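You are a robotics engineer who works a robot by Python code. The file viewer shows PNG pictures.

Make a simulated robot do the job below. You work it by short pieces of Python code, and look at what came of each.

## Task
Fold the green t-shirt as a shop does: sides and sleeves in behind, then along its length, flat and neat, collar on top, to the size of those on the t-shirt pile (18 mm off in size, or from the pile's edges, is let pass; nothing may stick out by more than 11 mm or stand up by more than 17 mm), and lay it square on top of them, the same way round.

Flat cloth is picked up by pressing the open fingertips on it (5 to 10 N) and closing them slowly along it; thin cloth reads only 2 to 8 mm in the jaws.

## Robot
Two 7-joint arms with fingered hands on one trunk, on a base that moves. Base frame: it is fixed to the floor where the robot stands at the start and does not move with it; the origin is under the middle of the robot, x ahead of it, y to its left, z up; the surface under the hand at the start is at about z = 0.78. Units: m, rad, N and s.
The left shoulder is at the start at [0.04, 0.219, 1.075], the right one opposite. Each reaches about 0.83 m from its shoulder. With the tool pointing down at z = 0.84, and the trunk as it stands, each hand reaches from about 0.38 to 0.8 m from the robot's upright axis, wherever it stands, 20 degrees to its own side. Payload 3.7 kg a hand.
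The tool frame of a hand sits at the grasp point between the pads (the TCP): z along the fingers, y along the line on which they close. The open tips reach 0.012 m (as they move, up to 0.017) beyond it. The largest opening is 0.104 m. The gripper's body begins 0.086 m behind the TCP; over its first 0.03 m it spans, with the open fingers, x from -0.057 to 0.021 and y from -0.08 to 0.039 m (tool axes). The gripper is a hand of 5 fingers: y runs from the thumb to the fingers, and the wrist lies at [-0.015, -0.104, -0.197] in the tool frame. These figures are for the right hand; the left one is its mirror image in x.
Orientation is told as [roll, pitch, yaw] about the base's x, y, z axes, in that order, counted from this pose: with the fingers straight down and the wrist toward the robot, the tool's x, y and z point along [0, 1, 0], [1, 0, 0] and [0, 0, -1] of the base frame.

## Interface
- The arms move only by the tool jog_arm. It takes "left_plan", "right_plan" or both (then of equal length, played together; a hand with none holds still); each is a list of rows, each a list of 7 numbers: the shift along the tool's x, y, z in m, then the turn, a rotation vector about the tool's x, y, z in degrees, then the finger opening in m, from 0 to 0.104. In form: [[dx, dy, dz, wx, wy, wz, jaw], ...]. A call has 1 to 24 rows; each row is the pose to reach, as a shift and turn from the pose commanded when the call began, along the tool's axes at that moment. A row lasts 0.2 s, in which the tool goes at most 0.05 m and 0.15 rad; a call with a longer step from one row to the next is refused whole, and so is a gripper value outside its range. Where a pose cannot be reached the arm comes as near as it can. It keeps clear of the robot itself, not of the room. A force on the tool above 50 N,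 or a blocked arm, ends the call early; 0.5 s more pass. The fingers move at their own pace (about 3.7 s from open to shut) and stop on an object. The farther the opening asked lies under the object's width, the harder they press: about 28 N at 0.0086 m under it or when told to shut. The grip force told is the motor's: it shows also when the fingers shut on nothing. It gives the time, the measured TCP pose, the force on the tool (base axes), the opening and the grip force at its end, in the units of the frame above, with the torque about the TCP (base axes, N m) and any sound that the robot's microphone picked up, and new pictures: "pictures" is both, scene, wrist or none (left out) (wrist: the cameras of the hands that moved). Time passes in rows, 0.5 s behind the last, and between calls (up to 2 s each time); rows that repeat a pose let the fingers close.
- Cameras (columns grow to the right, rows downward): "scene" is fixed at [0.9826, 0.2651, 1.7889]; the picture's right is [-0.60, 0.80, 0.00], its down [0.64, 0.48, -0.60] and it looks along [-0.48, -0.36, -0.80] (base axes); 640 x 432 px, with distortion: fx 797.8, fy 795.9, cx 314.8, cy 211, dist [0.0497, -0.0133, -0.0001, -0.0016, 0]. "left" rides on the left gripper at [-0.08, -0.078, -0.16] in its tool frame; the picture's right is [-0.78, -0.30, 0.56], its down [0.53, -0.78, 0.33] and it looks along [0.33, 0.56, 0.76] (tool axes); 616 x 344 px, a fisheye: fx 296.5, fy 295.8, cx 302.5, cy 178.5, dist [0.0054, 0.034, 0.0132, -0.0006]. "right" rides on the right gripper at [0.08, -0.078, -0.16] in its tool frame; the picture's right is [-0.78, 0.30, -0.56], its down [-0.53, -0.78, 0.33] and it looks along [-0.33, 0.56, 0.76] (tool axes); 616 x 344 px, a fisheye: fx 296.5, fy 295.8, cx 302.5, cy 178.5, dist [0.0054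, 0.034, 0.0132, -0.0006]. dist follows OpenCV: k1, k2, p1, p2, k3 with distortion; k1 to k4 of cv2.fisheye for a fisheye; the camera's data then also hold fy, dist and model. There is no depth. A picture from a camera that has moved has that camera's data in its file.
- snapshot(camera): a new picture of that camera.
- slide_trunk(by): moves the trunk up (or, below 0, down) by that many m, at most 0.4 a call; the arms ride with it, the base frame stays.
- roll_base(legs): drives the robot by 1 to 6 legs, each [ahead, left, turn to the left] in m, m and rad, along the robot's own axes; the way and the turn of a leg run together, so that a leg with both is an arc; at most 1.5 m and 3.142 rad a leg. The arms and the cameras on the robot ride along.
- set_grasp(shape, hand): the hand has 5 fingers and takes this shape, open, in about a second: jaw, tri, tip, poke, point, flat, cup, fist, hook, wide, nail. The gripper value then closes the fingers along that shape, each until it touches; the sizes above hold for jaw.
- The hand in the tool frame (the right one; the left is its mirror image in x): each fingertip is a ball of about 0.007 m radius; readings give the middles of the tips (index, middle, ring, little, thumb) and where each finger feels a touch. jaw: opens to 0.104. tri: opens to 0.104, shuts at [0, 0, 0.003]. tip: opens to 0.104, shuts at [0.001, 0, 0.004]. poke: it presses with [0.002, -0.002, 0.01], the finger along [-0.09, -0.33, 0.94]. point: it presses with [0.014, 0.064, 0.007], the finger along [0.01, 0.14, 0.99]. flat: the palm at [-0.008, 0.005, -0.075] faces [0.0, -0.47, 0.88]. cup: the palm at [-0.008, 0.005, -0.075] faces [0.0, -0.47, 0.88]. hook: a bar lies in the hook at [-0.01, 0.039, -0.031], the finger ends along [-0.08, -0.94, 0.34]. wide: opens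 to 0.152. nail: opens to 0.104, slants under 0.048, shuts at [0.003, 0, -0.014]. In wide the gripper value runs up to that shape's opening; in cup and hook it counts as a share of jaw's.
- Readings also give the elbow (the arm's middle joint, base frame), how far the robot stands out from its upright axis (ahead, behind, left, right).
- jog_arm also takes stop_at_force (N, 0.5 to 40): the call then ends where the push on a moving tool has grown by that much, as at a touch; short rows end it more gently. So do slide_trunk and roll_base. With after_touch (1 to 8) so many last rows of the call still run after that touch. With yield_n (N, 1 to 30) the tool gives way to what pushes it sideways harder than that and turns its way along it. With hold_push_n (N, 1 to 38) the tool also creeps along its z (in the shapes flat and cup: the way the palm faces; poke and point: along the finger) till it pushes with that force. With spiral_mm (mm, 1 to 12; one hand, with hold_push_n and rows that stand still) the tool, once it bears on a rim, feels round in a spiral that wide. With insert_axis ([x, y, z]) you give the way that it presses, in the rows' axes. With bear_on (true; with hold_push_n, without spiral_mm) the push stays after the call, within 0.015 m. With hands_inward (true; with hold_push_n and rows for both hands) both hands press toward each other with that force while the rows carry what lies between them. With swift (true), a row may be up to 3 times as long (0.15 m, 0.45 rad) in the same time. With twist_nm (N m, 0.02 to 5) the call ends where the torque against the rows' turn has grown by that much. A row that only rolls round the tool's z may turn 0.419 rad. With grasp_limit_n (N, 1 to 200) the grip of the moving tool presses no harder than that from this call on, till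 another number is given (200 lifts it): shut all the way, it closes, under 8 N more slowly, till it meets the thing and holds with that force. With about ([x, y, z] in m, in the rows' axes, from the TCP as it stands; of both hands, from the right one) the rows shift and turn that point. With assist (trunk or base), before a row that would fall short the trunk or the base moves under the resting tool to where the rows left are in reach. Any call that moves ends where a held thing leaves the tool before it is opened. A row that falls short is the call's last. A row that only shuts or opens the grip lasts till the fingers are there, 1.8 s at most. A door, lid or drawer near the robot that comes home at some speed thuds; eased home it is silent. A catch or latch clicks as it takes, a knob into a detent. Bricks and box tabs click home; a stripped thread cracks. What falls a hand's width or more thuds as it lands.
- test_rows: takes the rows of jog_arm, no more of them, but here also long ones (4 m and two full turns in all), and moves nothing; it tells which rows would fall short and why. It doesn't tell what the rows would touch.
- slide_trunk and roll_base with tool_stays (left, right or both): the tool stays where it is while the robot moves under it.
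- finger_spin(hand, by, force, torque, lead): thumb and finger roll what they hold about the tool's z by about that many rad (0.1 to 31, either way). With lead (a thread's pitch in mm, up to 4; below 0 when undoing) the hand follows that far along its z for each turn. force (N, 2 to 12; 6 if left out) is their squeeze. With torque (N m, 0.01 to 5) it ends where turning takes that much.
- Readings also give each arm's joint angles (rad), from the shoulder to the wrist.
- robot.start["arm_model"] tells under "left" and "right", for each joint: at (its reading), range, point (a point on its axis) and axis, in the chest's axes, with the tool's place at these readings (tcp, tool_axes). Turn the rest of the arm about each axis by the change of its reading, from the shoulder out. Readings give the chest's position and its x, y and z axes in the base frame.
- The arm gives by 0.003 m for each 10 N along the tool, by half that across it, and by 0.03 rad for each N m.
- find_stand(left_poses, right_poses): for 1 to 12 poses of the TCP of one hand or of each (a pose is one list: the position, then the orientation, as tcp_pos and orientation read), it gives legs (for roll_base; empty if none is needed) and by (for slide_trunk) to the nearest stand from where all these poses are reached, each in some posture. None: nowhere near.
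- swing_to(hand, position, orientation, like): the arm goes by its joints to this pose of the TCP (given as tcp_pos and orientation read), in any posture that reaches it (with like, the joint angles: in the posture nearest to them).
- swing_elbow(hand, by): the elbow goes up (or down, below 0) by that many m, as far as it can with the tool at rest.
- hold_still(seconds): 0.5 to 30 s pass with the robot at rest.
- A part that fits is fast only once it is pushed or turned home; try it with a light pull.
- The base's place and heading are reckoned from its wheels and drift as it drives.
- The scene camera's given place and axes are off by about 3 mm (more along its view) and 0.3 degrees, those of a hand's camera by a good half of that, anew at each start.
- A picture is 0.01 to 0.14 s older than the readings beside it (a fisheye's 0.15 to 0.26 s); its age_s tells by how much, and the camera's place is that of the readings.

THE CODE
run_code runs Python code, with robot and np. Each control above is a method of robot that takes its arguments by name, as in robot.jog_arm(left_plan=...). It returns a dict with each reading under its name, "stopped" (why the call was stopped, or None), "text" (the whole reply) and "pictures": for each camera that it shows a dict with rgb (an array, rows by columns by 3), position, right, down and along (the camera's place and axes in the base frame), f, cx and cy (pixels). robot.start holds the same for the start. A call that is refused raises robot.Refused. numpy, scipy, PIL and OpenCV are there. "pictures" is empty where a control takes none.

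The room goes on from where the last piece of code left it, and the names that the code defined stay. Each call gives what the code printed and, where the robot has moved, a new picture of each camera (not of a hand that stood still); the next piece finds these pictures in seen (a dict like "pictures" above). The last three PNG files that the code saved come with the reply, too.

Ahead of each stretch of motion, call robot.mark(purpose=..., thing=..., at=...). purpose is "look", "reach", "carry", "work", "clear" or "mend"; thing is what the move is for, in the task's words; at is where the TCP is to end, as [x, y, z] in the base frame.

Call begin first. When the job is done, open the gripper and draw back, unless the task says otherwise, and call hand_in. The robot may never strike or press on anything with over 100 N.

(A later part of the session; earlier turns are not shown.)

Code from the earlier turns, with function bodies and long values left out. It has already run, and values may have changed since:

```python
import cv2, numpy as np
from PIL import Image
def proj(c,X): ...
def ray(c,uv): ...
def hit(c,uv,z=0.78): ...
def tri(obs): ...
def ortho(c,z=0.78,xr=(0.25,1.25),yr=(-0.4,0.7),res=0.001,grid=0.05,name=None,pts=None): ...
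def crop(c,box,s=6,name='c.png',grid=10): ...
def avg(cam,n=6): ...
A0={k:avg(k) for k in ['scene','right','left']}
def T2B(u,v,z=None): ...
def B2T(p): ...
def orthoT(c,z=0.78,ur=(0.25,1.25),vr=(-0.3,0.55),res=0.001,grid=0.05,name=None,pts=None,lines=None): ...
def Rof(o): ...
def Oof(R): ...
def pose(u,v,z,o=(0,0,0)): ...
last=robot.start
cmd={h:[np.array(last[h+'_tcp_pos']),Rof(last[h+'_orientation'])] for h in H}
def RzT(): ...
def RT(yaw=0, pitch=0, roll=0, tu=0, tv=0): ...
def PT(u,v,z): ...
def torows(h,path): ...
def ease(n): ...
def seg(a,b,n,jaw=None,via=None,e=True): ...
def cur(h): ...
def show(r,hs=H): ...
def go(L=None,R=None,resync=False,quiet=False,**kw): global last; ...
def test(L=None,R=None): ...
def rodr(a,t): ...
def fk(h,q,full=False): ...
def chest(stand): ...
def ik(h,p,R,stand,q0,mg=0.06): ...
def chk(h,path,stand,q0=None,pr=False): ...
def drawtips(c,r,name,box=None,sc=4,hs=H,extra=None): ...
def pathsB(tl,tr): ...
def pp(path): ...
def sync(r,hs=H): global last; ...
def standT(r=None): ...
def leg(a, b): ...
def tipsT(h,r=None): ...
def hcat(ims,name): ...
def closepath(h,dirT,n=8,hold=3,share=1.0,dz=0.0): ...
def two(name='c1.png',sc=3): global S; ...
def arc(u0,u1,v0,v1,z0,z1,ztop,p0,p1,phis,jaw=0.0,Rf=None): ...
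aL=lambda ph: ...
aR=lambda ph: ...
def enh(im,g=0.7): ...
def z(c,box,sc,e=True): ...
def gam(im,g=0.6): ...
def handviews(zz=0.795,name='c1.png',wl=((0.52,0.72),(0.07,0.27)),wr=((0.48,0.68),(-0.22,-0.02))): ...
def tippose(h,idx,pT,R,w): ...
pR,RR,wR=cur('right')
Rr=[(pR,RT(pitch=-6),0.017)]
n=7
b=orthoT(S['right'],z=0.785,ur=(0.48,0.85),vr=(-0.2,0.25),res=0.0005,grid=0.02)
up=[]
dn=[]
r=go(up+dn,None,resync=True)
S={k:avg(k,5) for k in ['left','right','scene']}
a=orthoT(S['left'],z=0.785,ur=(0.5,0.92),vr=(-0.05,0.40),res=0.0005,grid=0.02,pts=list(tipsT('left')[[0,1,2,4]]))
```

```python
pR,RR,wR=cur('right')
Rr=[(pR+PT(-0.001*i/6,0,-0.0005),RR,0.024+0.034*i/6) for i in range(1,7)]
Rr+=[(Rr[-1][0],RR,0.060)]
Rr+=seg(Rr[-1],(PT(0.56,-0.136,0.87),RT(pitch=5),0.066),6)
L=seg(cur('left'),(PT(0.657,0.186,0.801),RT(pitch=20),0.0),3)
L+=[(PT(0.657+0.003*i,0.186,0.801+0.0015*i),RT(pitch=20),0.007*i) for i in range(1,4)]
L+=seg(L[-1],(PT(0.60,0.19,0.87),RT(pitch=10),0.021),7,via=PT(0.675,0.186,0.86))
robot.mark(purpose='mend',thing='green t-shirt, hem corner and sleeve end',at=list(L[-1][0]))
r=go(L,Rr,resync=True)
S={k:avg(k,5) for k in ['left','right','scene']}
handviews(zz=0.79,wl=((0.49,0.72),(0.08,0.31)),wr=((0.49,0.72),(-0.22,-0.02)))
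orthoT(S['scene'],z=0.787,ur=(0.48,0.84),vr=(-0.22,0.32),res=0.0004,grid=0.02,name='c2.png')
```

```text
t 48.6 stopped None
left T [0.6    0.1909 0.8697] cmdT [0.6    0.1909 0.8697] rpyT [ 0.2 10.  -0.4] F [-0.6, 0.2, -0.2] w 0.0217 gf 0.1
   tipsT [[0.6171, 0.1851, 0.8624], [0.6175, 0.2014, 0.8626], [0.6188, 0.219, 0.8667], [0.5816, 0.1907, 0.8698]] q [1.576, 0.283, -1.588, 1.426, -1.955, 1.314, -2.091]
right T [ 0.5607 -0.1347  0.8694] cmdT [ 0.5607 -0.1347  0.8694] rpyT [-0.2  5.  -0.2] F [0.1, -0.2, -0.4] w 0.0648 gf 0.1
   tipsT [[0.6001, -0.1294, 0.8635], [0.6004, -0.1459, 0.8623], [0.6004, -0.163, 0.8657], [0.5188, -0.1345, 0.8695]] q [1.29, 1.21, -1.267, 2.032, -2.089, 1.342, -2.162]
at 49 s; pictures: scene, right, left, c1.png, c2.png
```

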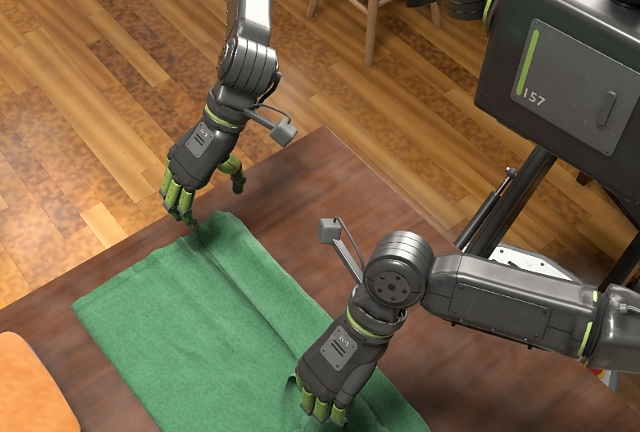

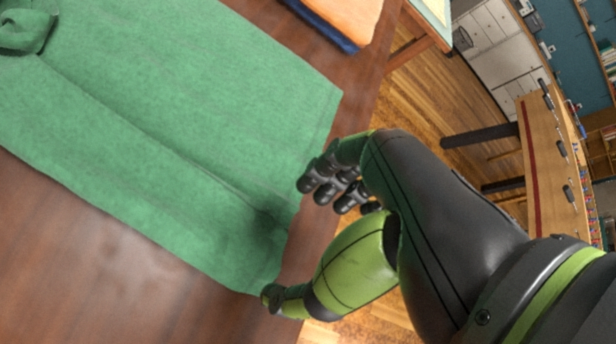

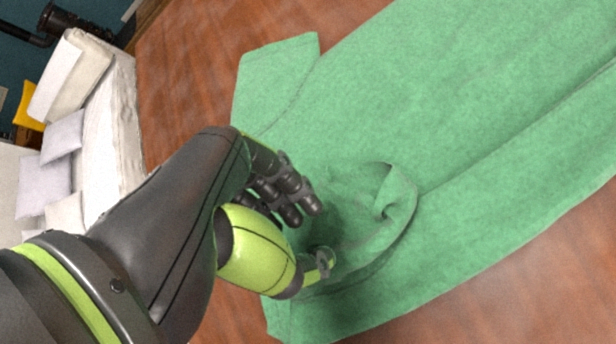

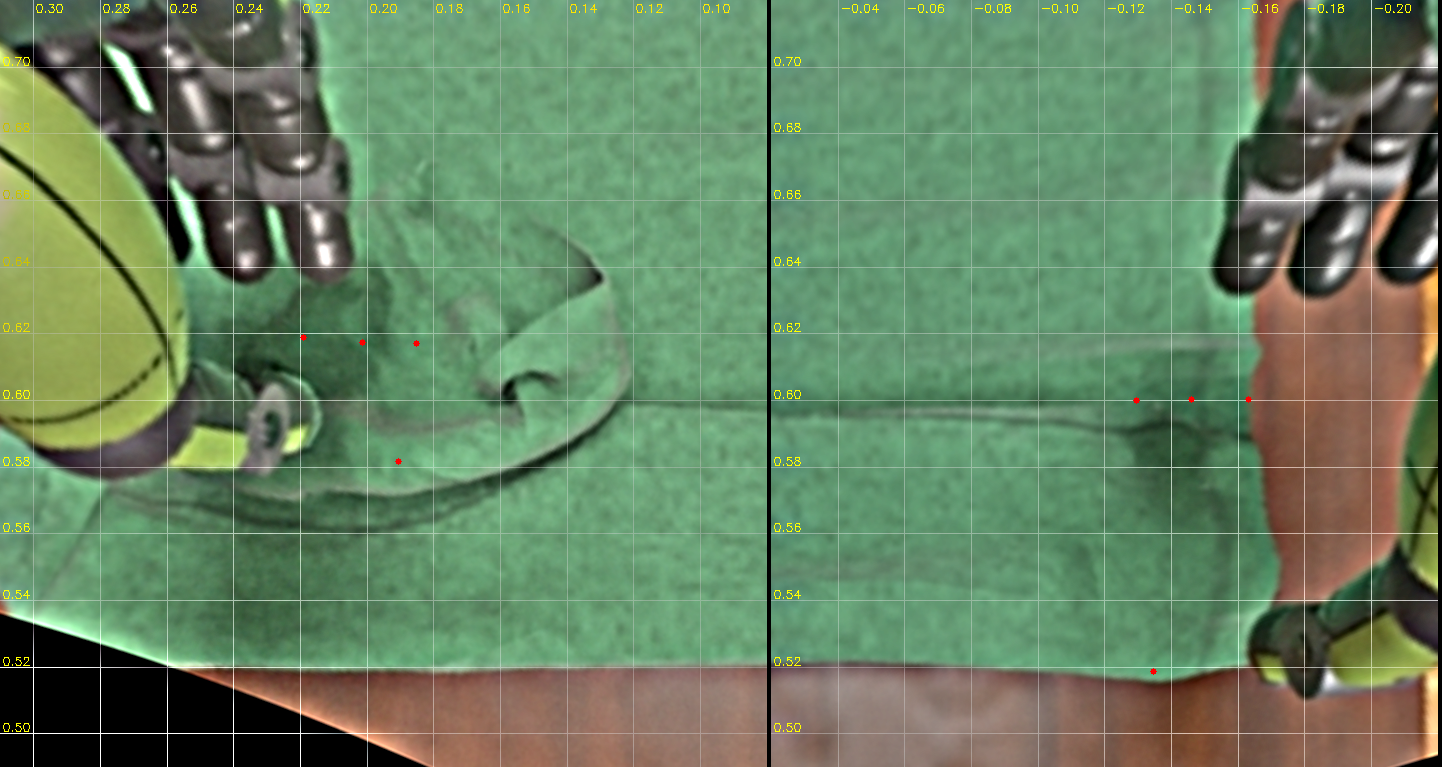

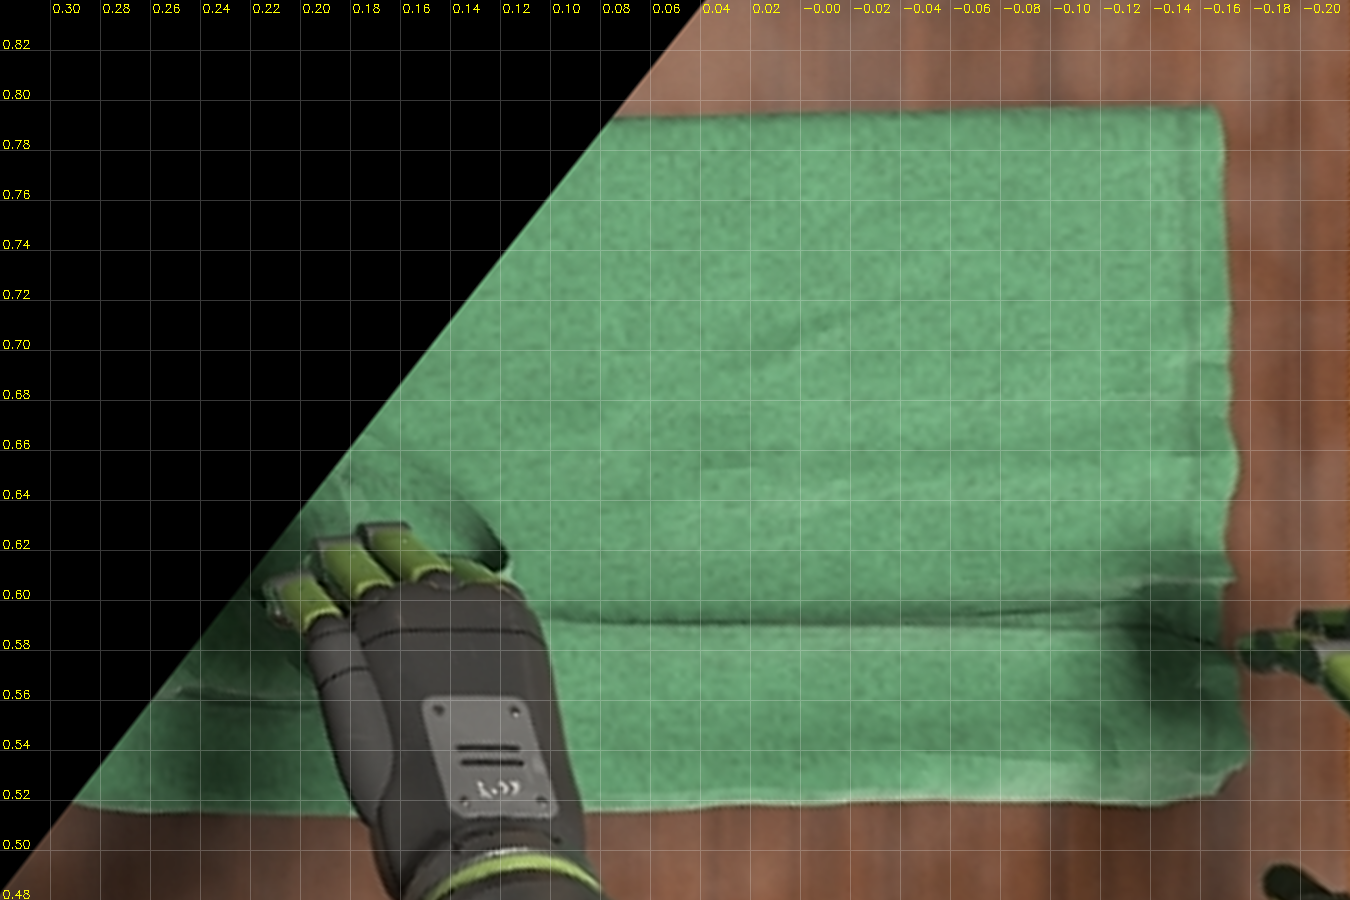

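```python
S={k:avg(k,10) for k in ['left','right','scene']}
hcat([gam(z(S['left'],(260,130,440,320),6,True),0.8)],'c1.png')
hcat([gam(z(S['right'],(0,0,90,90),8,True),0.8),gam(z(S['scene'],(270,340,380,432),7,True),0.8)],'c2.png')
```

```text
at 49 s; pictures: c1.png, c2.png
```

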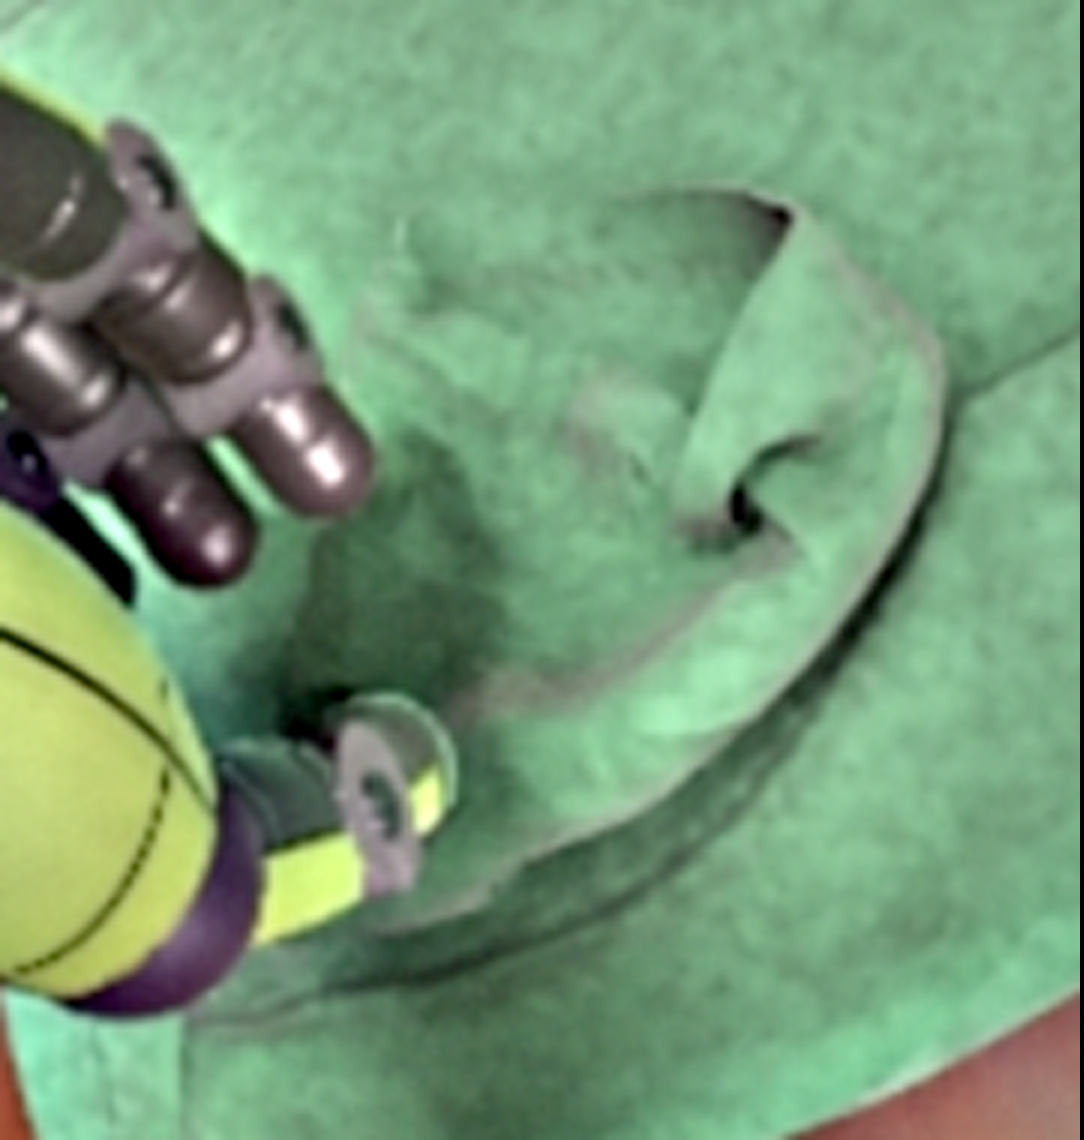

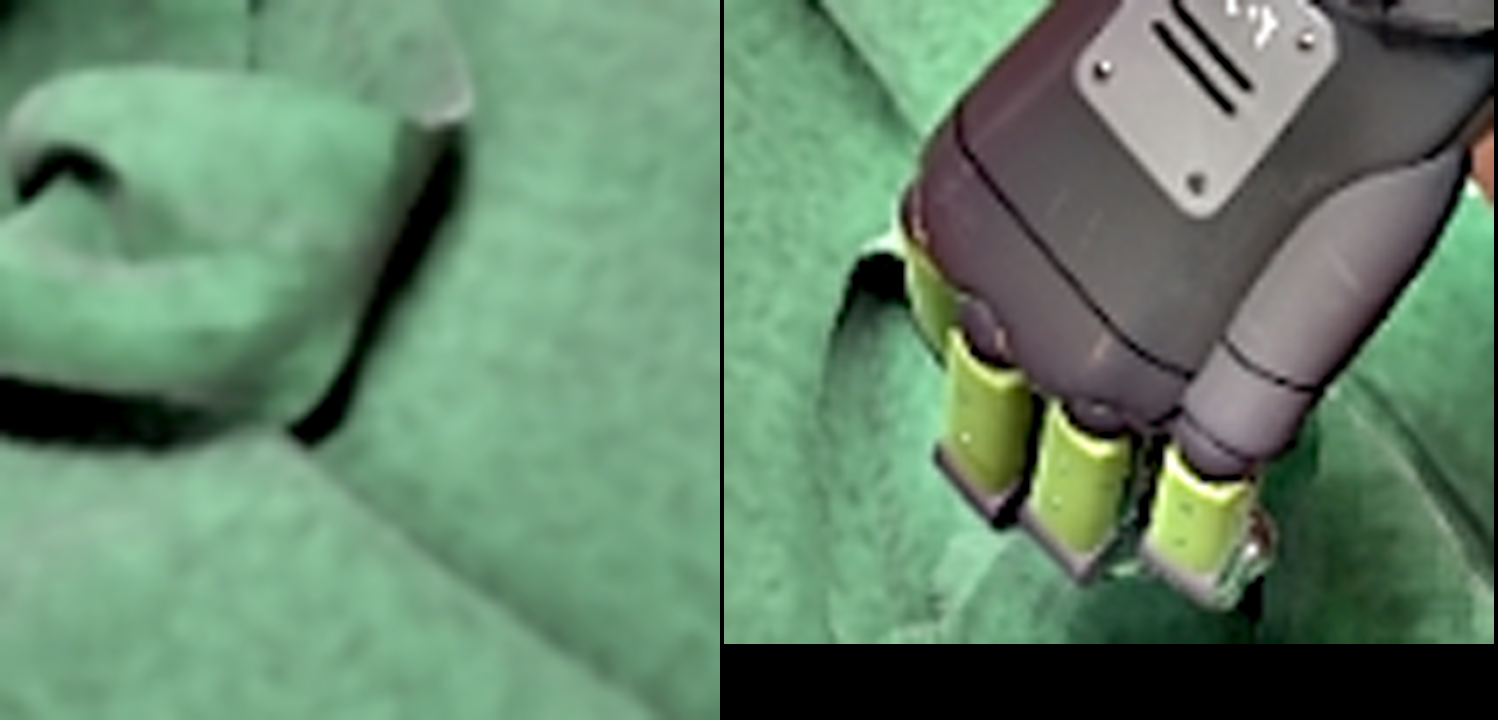

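```python
gL=(PT(0.563,0.180,0.803),RT(pitch=-7),0.031)
robot.mark(purpose='mend',thing='green t-shirt, rolled sleeve end',at=list(gL[0]))
r=go(seg(cur('left'),gL,6,via=PT(0.563,0.180,0.86)),None,resync=True,quiet=True); print(r['left_wrist_torque'],r['left_force'])
r=go([cur('left')]*5,None,hold_push_n=4); print(r['left_wrist_torque'])
S={k:avg(k,4) for k in ['left','right','scene']}
handviews(zz=0.79,wl=((0.49,0.72),(0.08,0.31)),wr=((0.49,0.72),(0.0,0.22)))
```

```text
[0.03, -0.02, 0.02] [-0.4, -0.2, 0.3]
t 51.6 stopped None
left T [0.5635 0.1792 0.8003] cmdT [0.5635 0.1792 0.8003] rpyT [ 0.2 -7.  -0.3] F [-0.6, 0.3, 4.0] w 0.0311 gf 0.1
   tipsT [[0.5865, 0.1723, 0.7984], [0.5869, 0.1901, 0.7996], [0.586, 0.207, 0.8032], [0.5409, 0.1794, 0.7947]] q [1.445, 0.37, -1.74, 1.799, -2.501, 1.26, -1.637]
right T [ 0.5605 -0.1353  0.8695] cmdT [ 0.5607 -0.1347  0.8694] rpyT [-0.2  5.  -0.2] F [0.3, -0.3, -0.4] w 0.0648 gf 0.1
   tipsT [[0.6, -0.13, 0.8636], [0.6002, -0.1465, 0.8624], [0.6003, -0.1636, 0.8658], [0.5187, -0.1352, 0.8696]] q [1.297, 1.21, -1.264, 2.03, -2.08, 1.349, -2.168]
[0.07, 0.11, 0.0]
at 52 s; pictures: scene, left, c1.png
```

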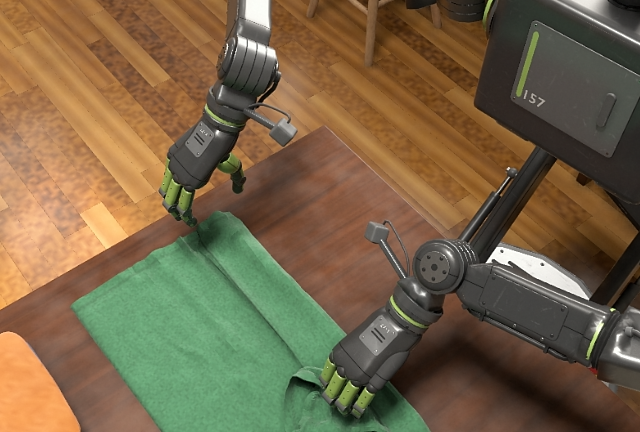

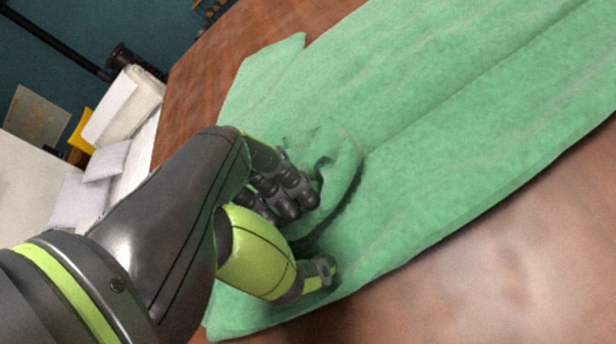

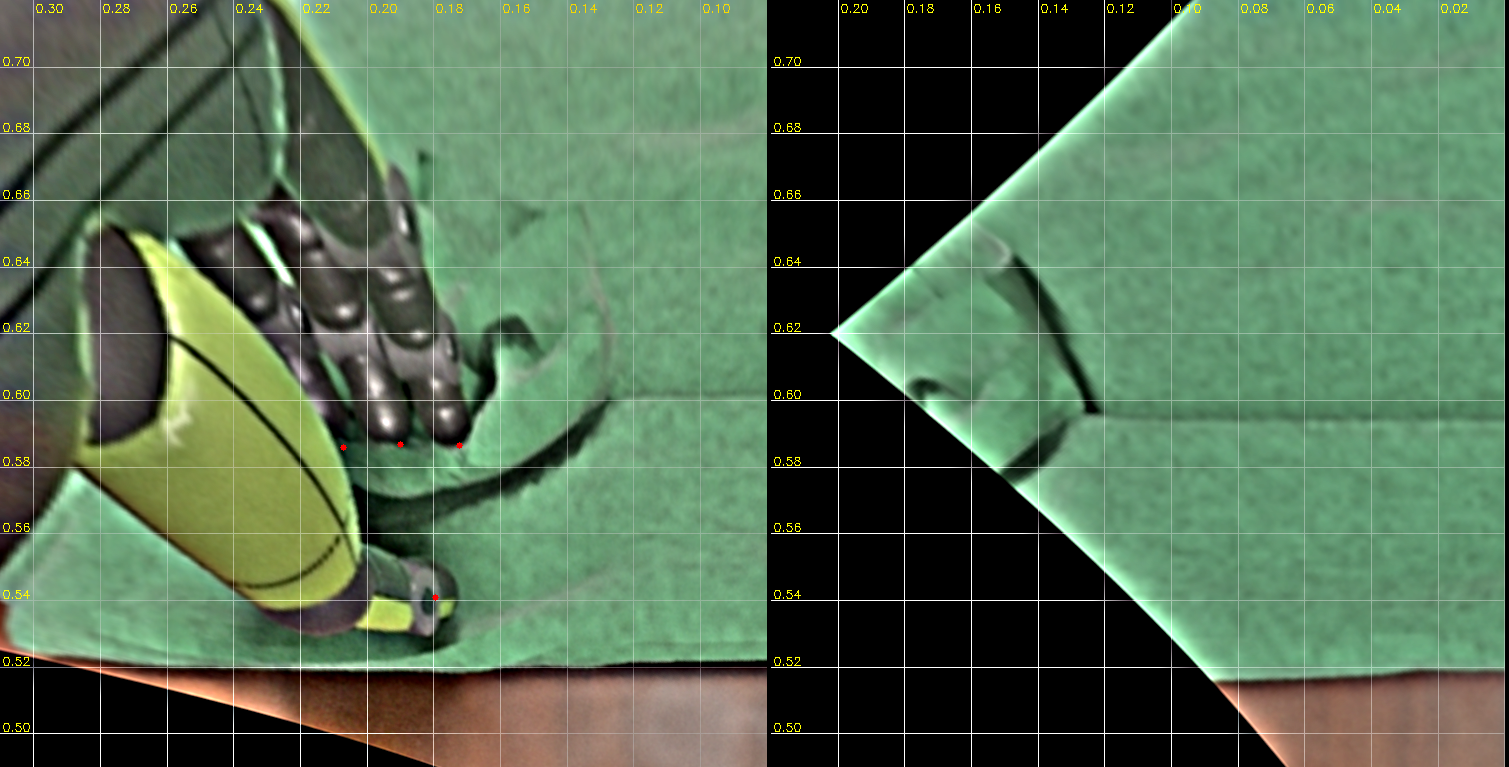

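```python
def spread(h,dirT,w1,d0,d1,n,yaw=0,anchor='thumb',lift=0.03,extra=0.0,roll=0.0):
    # anchor tip stays; the other side sweeps. d = height of sweeping tips over anchor tip
    p,R,w0=cur(h); w0=last[h+'_grip_width']; dv=PT(dirT[0],dirT[1],0)
    sg=1 if anchor=='thumb' else -1
    off=lambda w:np.array([0,-sg*(w/2+0.0075),0.003 if sg==1 else 0.004])
    a=p+R@off(w0); out=[]
    def ps(w,d):
        D=w+0.015; pit=-np.degrees(np.arcsin((sg*d+0.001)/D)); Rn=RT(yaw=yaw,pitch=pit,roll=roll)
        return a-Rn@off(w),Rn
    out.append((*ps(w0,d0),w0+0.003))
    for i in range(1,n+1):
        t=i/n; w=w0+(w1-w0)*t; wl=w0+(w1-w0)*min(1,(i+0.7)/n)
        q,Rn=ps(wl,d0+(d1-d0)*t); out.append((q+dv*extra*t,Rn,w))
    q,Rn,w=out[-1]; out.append((q,Rn,w))
    if lift:
        for k in (0.15,0.5,1.0): out.append((q+np.array([0,0,lift*k]),Rn,min(0.104,w+0.004)))
    return out
L=spread('left',(1,0),0.100,0.002,0.0005,14,lift=0.05)
r=go(L,None,resync=True)
S={k:avg(k,6) for k in ['left','right','scene']}
handviews(zz=0.79,wl=((0.49,0.74),(0.06,0.31)),wr=((0.49,0.72),(0.0,0.22)))
orthoT(S['scene'],z=0.787,ur=(0.48,0.84),vr=(-0.22,0.32),res=0.0004,grid=0.02,name='c2.png')
```

```text
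t 55.8 stopped None
left T [0.5987 0.18   0.846 ] cmdT [0.5987 0.18   0.846 ] rpyT [ 0.1 -1.1 -0.1] F [-0.1, 0.2, 0.3] w 0.0969 gf 0.0
   tipsT [[0.6587, 0.1738, 0.8439], [0.6574, 0.1907, 0.8429], [0.6578, 0.2079, 0.8475], [0.5388, 0.18, 0.8428]] q [1.539, 0.319, -1.658, 1.604, -2.224, 1.239, -1.857]
right T [ 0.5606 -0.1354  0.8695] cmdT [ 0.5607 -0.1347  0.8694] rpyT [-0.2  5.  -0.2] F [0.4, -0.3, -0.2] w 0.0648 gf 0.1
   tipsT [[0.6, -0.1301, 0.8636], [0.6003, -0.1466, 0.8624], [0.6003, -0.1637, 0.8658], [0.5187, -0.1353, 0.8696]] q [1.297, 1.21, -1.262, 2.032, -2.08, 1.351, -2.166]
at 64 s; pictures: scene, left, c1.png, c2.png
```

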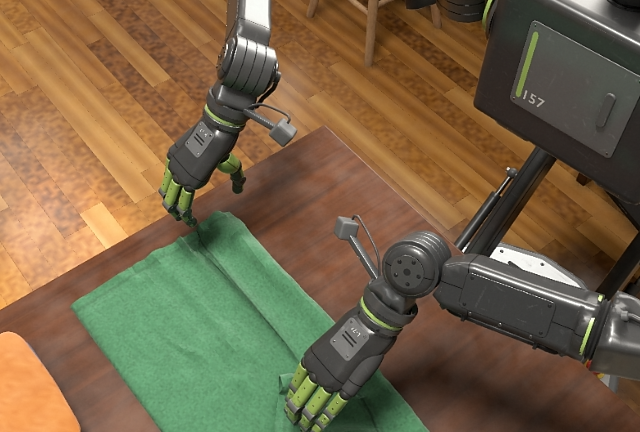

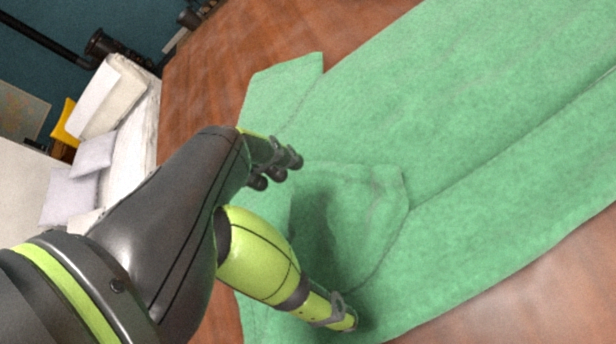

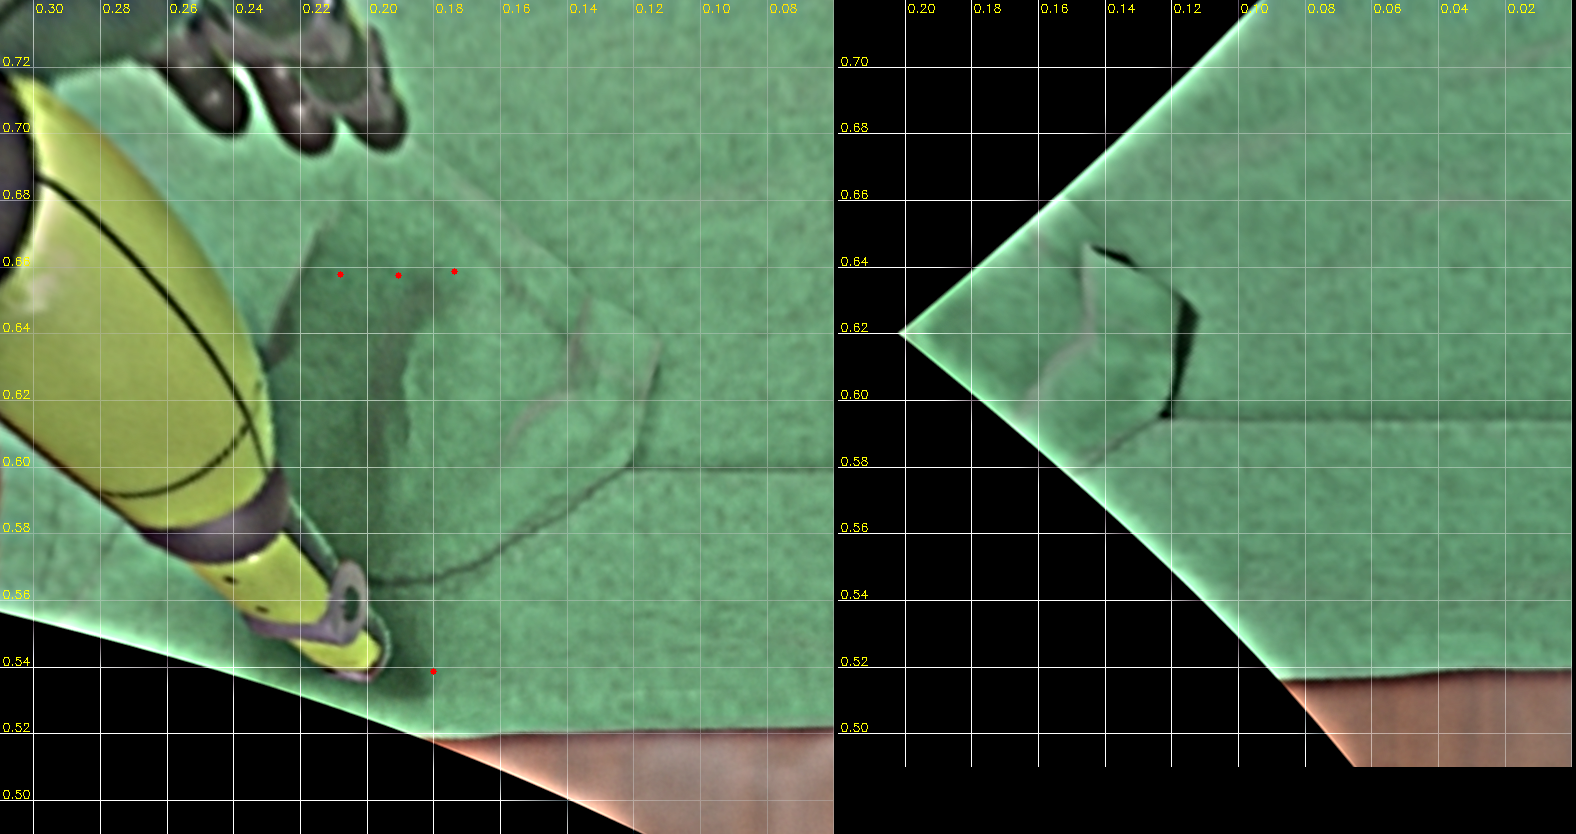

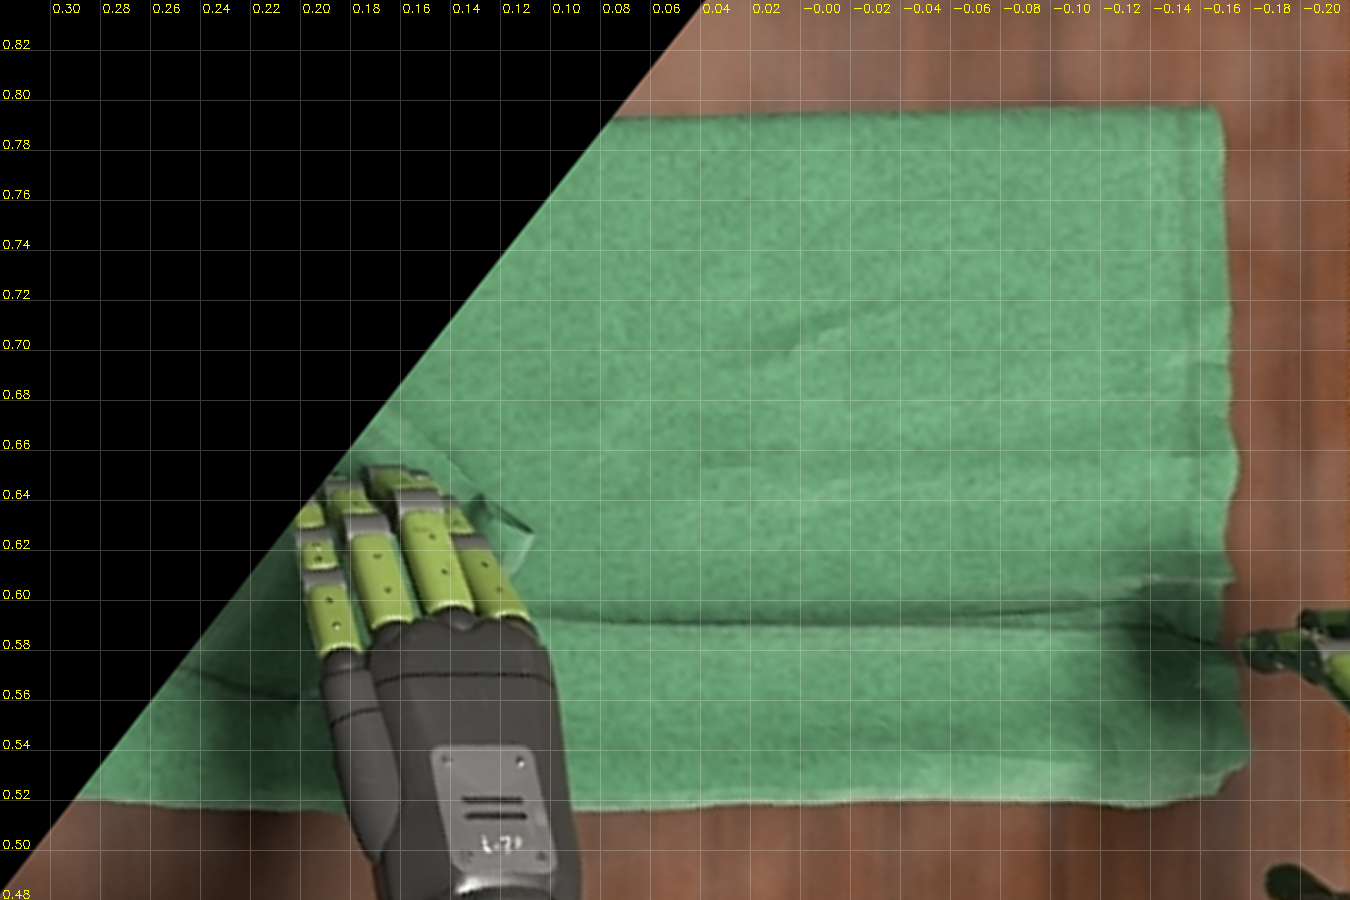

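```python
show(last); print(standT())
qL=np.array(last['left_joint angles']); qR=np.array(last['right_joint angles'])
def pathsA(tl,tr):
    L=[(PT(0.857,0.205,0.83),RT()),(PT(0.857,0.205,0.795),RT(pitch=-2.5)),(PT(0.72,0.205,0.90),RT(pitch=tl/2)),(PT(0.59,0.205,0.81),RT(pitch=tl)),(PT(0.57,0.205,0.83),RT(pitch=tl/2)),(PT(0.64,0.19,0.80),RT()),(PT(0.59,0.19,0.80),RT())]
    Rr=[(PT(0.77,-0.143,0.83),RT()),(PT(0.77,-0.143,0.795),RT(pitch=-2.5)),(PT(0.715,-0.143,0.82),RT(pitch=tr/2)),(PT(0.675,-0.143,0.805),RT(pitch=tr)),(PT(0.65,-0.143,0.82),RT(pitch=tr/2)),(PT(0.68,-0.135,0.80),RT())]
    return L,Rr
for stand in [(0.15,0.11,0,0),(0.17,0.11,0,0),(0.19,0.11,0,0),(0.17,0.11,-5,0),(0.19,0.11,4,0),(0.21,0.11,8,0)]:
    L,Rr=pathsA(-25,-40)
    print(stand,chk('left',L,stand,qL),chk('right',Rr,stand,qR))
chk('left',L,(0.17,0.11,0,0),qL,pr=True);chk('right',Rr,(0.17,0.11,0,0),qR,pr=True)
```

```text
t 55.8 stopped None
left T [0.5987 0.18   0.846 ] cmdT [0.5987 0.18   0.846 ] rpyT [ 0.1 -1.1 -0.1] F [-0.1, 0.2, 0.3] w 0.0969 gf 0.0
   tipsT [[0.6587, 0.1738, 0.8439], [0.6574, 0.1907, 0.8429], [0.6578, 0.2079, 0.8475], [0.5388, 0.18, 0.8428]] q [1.539, 0.319, -1.658, 1.604, -2.224, 1.239, -1.857]
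right T [ 0.5606 -0.1354  0.8695] cmdT [ 0.5607 -0.1347  0.8694] rpyT [-0.2  5.  -0.2] F [0.4, -0.3, -0.2] w 0.0648 gf 0.1
   tipsT [[0.6, -0.1301, 0.8636], [0.6003, -0.1466, 0.8624], [0.6003, -0.1637, 0.8658], [0.5187, -0.1353, 0.8696]] q [1.297, 1.21, -1.262, 2.032, -2.08, 1.351, -2.166]
(np.float64(0.06773554437025725), np.float64(0.11022316466544094), np.float64(7.967210678917041), np.float64(-0.0032999999999998586))
(0.15, 0.11, 0, 0) [0, 0, 0, 3, 0, 0, 0] [0, 0, 0, 27, 3, 0]
(0.17, 0.11, 0, 0) [0, 0, 0, 3, 0, 0, 0] [0, 0, 0, 27, 5, 0]
(0.19, 0.11, 0, 0) [0, 0, 0, 3, 0, 0, 0] [0, 0, 0, 27, 7, 0]
(0.17, 0.11, -5, 0) [0, 0, 0, 6, 0, 0, 0] [0, 0, 0, 28, 3, 0]
(0.19, 0.11, 4, 0) [0, 0, 0, 1, 0, 0, 0] [0, 0, 1, 26, 7, 0]
(0.21, 0.11, 8, 0) [0, 0, 0, 0, 0, 0, 0] [0, 0, 4, 24, 8, 0]
   [ 1.47  0.22 -1.59  0.86 -2.07  0.98 -2.35] 0 elbow [0.52 0.38 1.04] wrist [0.77 0.22 1.02]
   [ 1.41  0.23 -1.62  0.88 -2.15  0.9  -2.26] 0 elbow [0.52 0.38 1.03] wrist [0.76 0.22 0.98]
   [ 1.53  0.6  -1.55  1.86 -2.45  1.33 -1.78] 0 elbow [0.48 0.49 1.06] wrist [0.6  0.22 1.06]
   [ 1.92  0.24 -2.51  2.32 -2.8   1.51 -0.62] 3 elbow [0.51 0.39 1.17] wrist [0.43 0.22 0.94]
   [ 2.06  0.32 -2.44  2.36 -2.57  1.26 -0.77] 0 elbow [0.49 0.42 1.21] wrist [0.44 0.22 0.99]
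   [ 2.01  0.29 -2.42  1.96 -2.25  0.88 -1.13] 0 elbow [0.5  0.41 1.19] wrist [0.55 0.21 0.99]
   [ 2.02  0.31 -2.41  2.14 -2.32  1.   -0.99] 0 elbow [0.49 0.41 1.19] wrist [0.5  0.21 0.99]
   [ 1.29  0.79 -1.32  1.48 -2.2   1.1  -2.38] 0 elbow [ 0.44 -0.32  1.01] wrist [ 0.68 -0.16  1.02]
   [ 1.22  0.8  -1.34  1.49 -2.3   1.   -2.32] 0 elbow [ 0.43 -0.32  1.  ] wrist [ 0.68 -0.16  0.98]
   [ 1.03  1.03 -1.26  1.95 -2.78  0.98 -1.95] 0 elbow [ 0.37 -0.37  0.99] wrist [ 0.57 -0.16  0.97]
   [-0.02  0.43  0.01  2.09 -2.8   0.71 -2.94] 27 elbow [ 0.23 -0.24  0.79] wrist [ 0.49 -0.19  0.9 ]
   [ 0.42  0.97 -0.58  2.18 -2.8   1.15 -2.23] 5 elbow [ 0.31 -0.36  0.91] wrist [ 0.51 -0.16  0.97]
   [ 0.68  0.78 -0.66  1.87 -2.52  1.4  -2.45] 0 elbow [ 0.37 -0.32  0.9 ] wrist [ 0.59 -0.15  0.99]
at 64 s; pictures: none, as the robot has not moved
```

```python
def yawrange(h,f,l,zz=0.80,dz=0.0,pitch=0):
    stand=(0,0,0,dz); q0=qL if h=='left' else qR
    q0,e=ik(h,PT(f,l,zz),RT(pitch=pitch),stand,q0)
    out=[]
    for sg in (-1,1):
        q=q0.copy(); best=None
        for y in range(0,181,15):
            q,e=ik(h,PT(f,l,zz),RT(yaw=sg*y,pitch=pitch),stand,q)
            if e<0.002: best=sg*y
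            elif y>45: break
        out.append(best)
    return out
for f in (0.42,0.52,0.62):
    print(f,[(l,yawrange('left',f,l)) for l in (-0.1,0.05,0.2,0.35)])
for stand in [(0.15,0.11,0,0),(0.17,0.11,4,0),(0.19,0.11,8,0)]:
    L,Rr=pathsA(-15,-15)
    print(stand,chk('left',L,stand,qL),chk('right',Rr,stand,qR))
```

```text
0.42 [(-0.1, [-75, 75]), (0.05, [-60, 180]), (0.2, [-45, 180]), (0.35, [-15, 180])]
0.52 [(-0.1, [-60, 60]), (0.05, [-45, 180]), (0.2, [-30, 180]), (0.35, [-15, 180])]
0.62 [(-0.1, [-30, 15]), (0.05, [-30, 75]), (0.2, [-15, 105]), (0.35, [0, 105])]
(0.15, 0.11, 0, 0) [0, 0, 0, 0, 0, 0, 0] [0, 0, 0, 0, 0, 0]
(0.17, 0.11, 4, 0) [0, 0, 0, 0, 0, 0, 0] [0, 0, 0, 0, 0, 0]
(0.19, 0.11, 8, 0) [0, 0, 0, 0, 0, 0, 0] [0, 0, 0, 0, 0, 0]
at 64 s; pictures: none, as the robot has not moved
```

```python
W0=0.028
gL=(PT(0.858,0.205,0.826),RT(pitch=-2),W0); gR=(PT(0.770,-0.143,0.826),RT(pitch=-2),W0)
robot.mark(purpose='reach',thing='green t-shirt, far sleeve and far hem corner',at=list(gL[0]))
t0=last['t']
r=robot.roll_base(legs=[leg(standT(),(0.175,0.11,4))]); sync(r); print(r['stopped'],standT(),r['t'])
L=seg(cur('left'),gL,13,via=PT(0.79,0.18,0.87)); Rr=seg(cur('right'),gR,13)
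test(L,Rr)
if not r['stopped']:
    r=go(L,Rr,resync=True)
    S={k:avg(k,5) for k in ['left','right','scene']}
    handviews(zz=0.782,wl=((0.74,0.94),(0.08,0.30)),wr=((0.66,0.86),(-0.22,-0.02)))
    orthoT(S['scene'],z=0.785,ur=(0.48,0.86),vr=(-0.22,0.32),res=0.0004,grid=0.02,name='c2.png')
```

```text
None (np.float64(0.1757726474591081), np.float64(0.10865015602941441), np.float64(4.0710976720274425), np.float64(-0.0007999999999999119)) 66.0
every row is in reach
left fingertips at the last pose, as now bent (base frame): [[0.935, -0.042, 0.826], [0.939, -0.026, 0.825], [0.944, -0.01, 0.829], [0.945, 0.006, 0.848], [0.821, -0.006, 0.823]]
right fingertips at the last pose, as now bent (base frame): [[0.745, -0.34, 0.825], [0.741, -0.357, 0.824], [0.736, -0.373, 0.828], [0.735, -0.388, 0.841], [0.664, -0.325, 0.822]]
t 70.4 stopped None
left T [0.855 0.205 0.827] cmdT [0.855 0.205 0.827] rpyT [-0.2 -1.9 -0.1] F [-0.1, -0.1, 0.3] w 0.0269 gf 0.1
   tipsT [[0.8757, 0.1985, 0.824], [0.876, 0.2161, 0.8234], [0.8771, 0.2332, 0.8276], [0.8334, 0.2046, 0.8229]] q [1.499, 0.206, -1.632, 0.998, -2.108, 0.986, -2.234]
right T [ 0.7671 -0.1431  0.8265] cmdT [ 0.7671 -0.1431  0.8265] rpyT [ 0.2 -2.1 -0.2] F [0.1, -0.1, 0.1] w 0.0269 gf 0.1
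   tipsT [[0.7881, -0.1362, 0.8234], [0.7882, -0.1539, 0.8232], [0.7881, -0.1708, 0.827], [0.7456, -0.1434, 0.8222]] q [1.23, 0.997, -1.29, 1.724, -2.265, 1.119, -2.251]
at 70 s; pictures: scene, right, left, c1.png, c2.png
```

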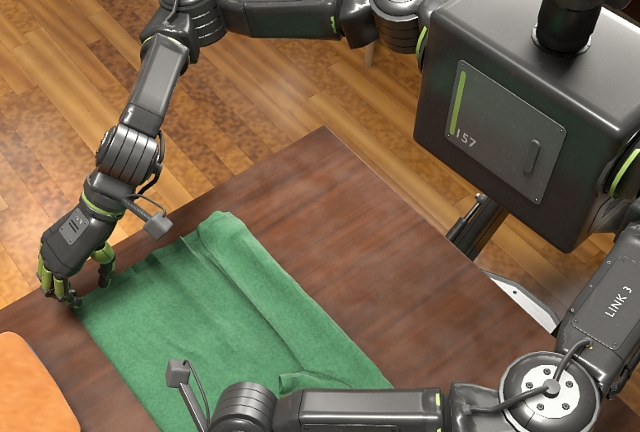

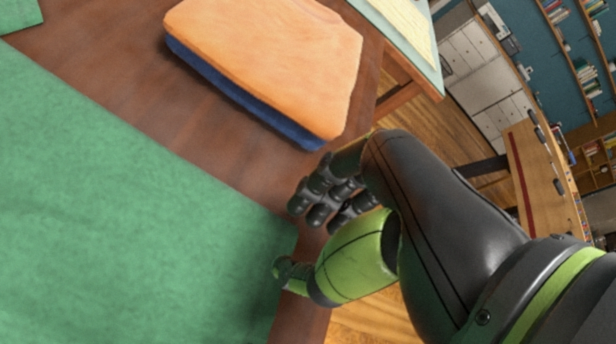

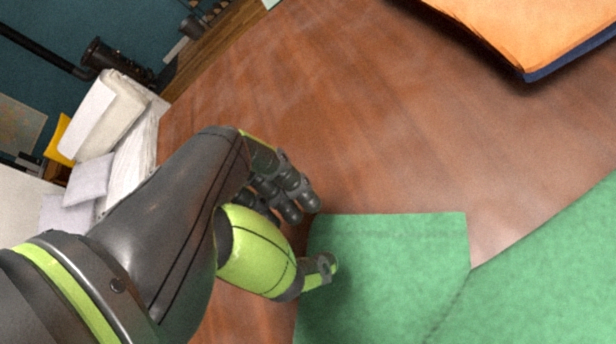

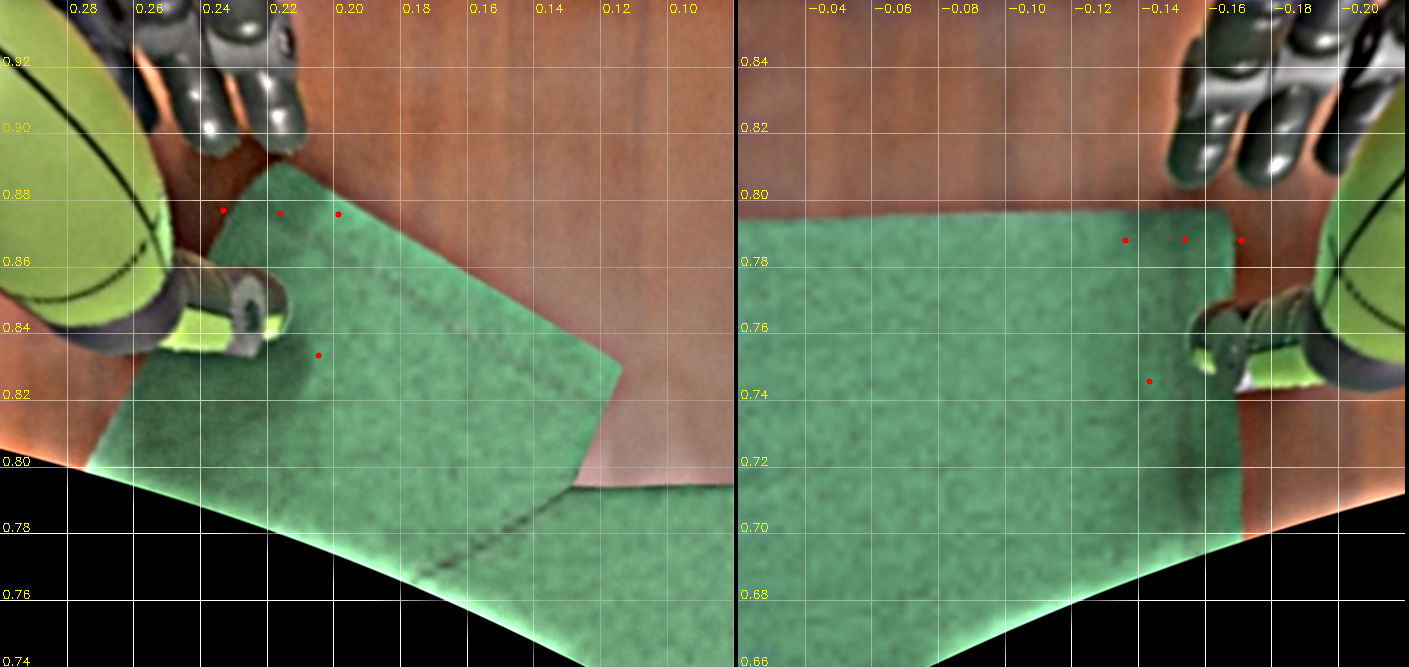

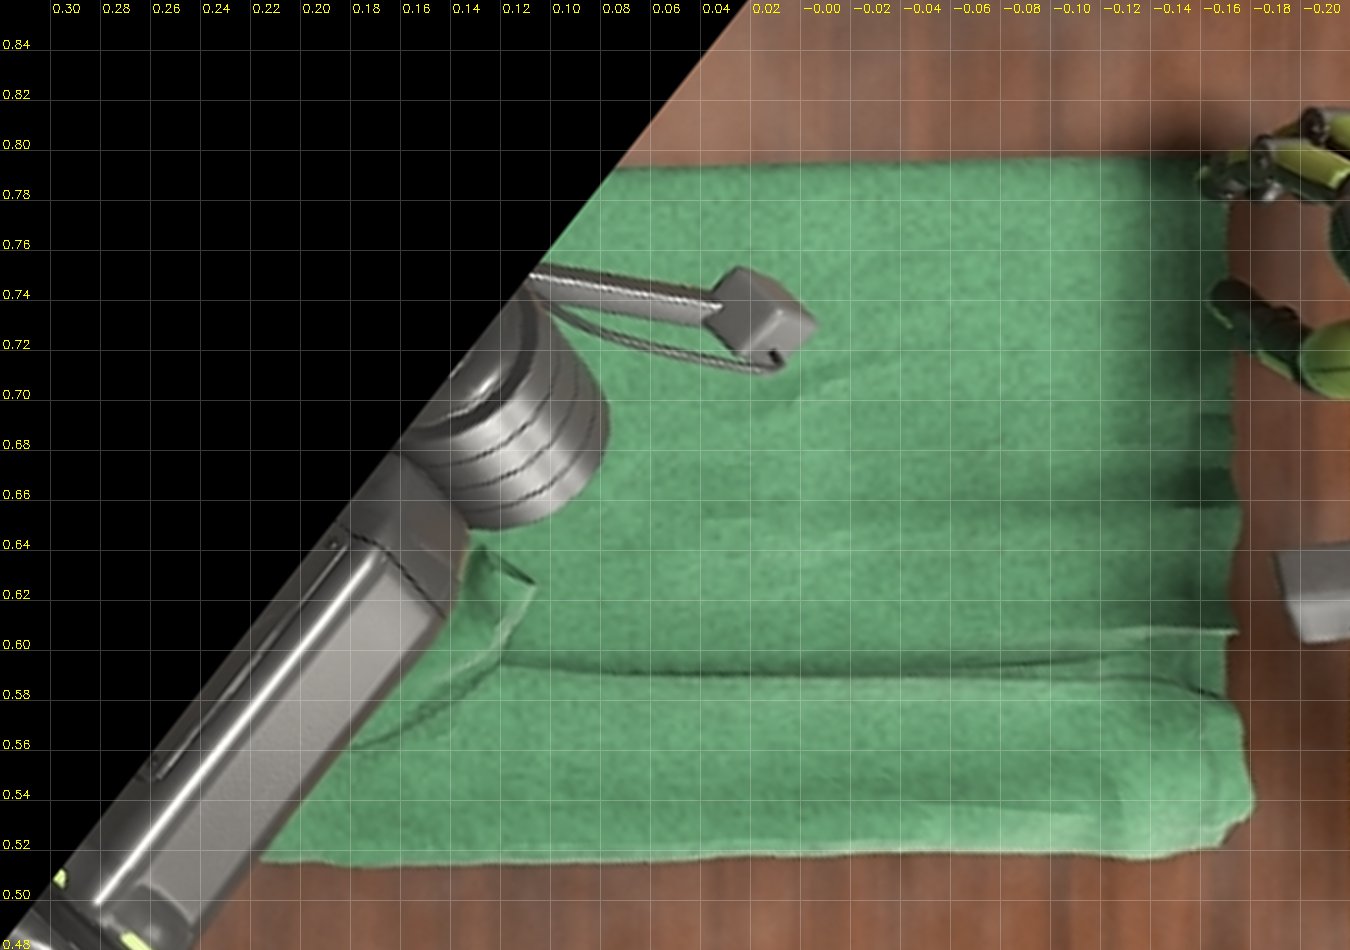

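```python
A3={k:avg(k,8) for k in ['left','right','scene']}
crop(A3['right'],(150,0,380,160),6,'c1.png',grid=10)
crop(A3['left'],(380,0,616,100),6,'c2.png',grid=10)
ims=[]
for c in (A0['right'],A3['right'],A3['left']):
    ims.append(orthoT(c,z=0.812,ur=(0.82,1.16),vr=(-0.2,0.08),res=0.0006,grid=0.02))
hcat(ims,'c3.png')
```

```text
at 70 s; pictures: c1.png, c2.png, c3.png
```

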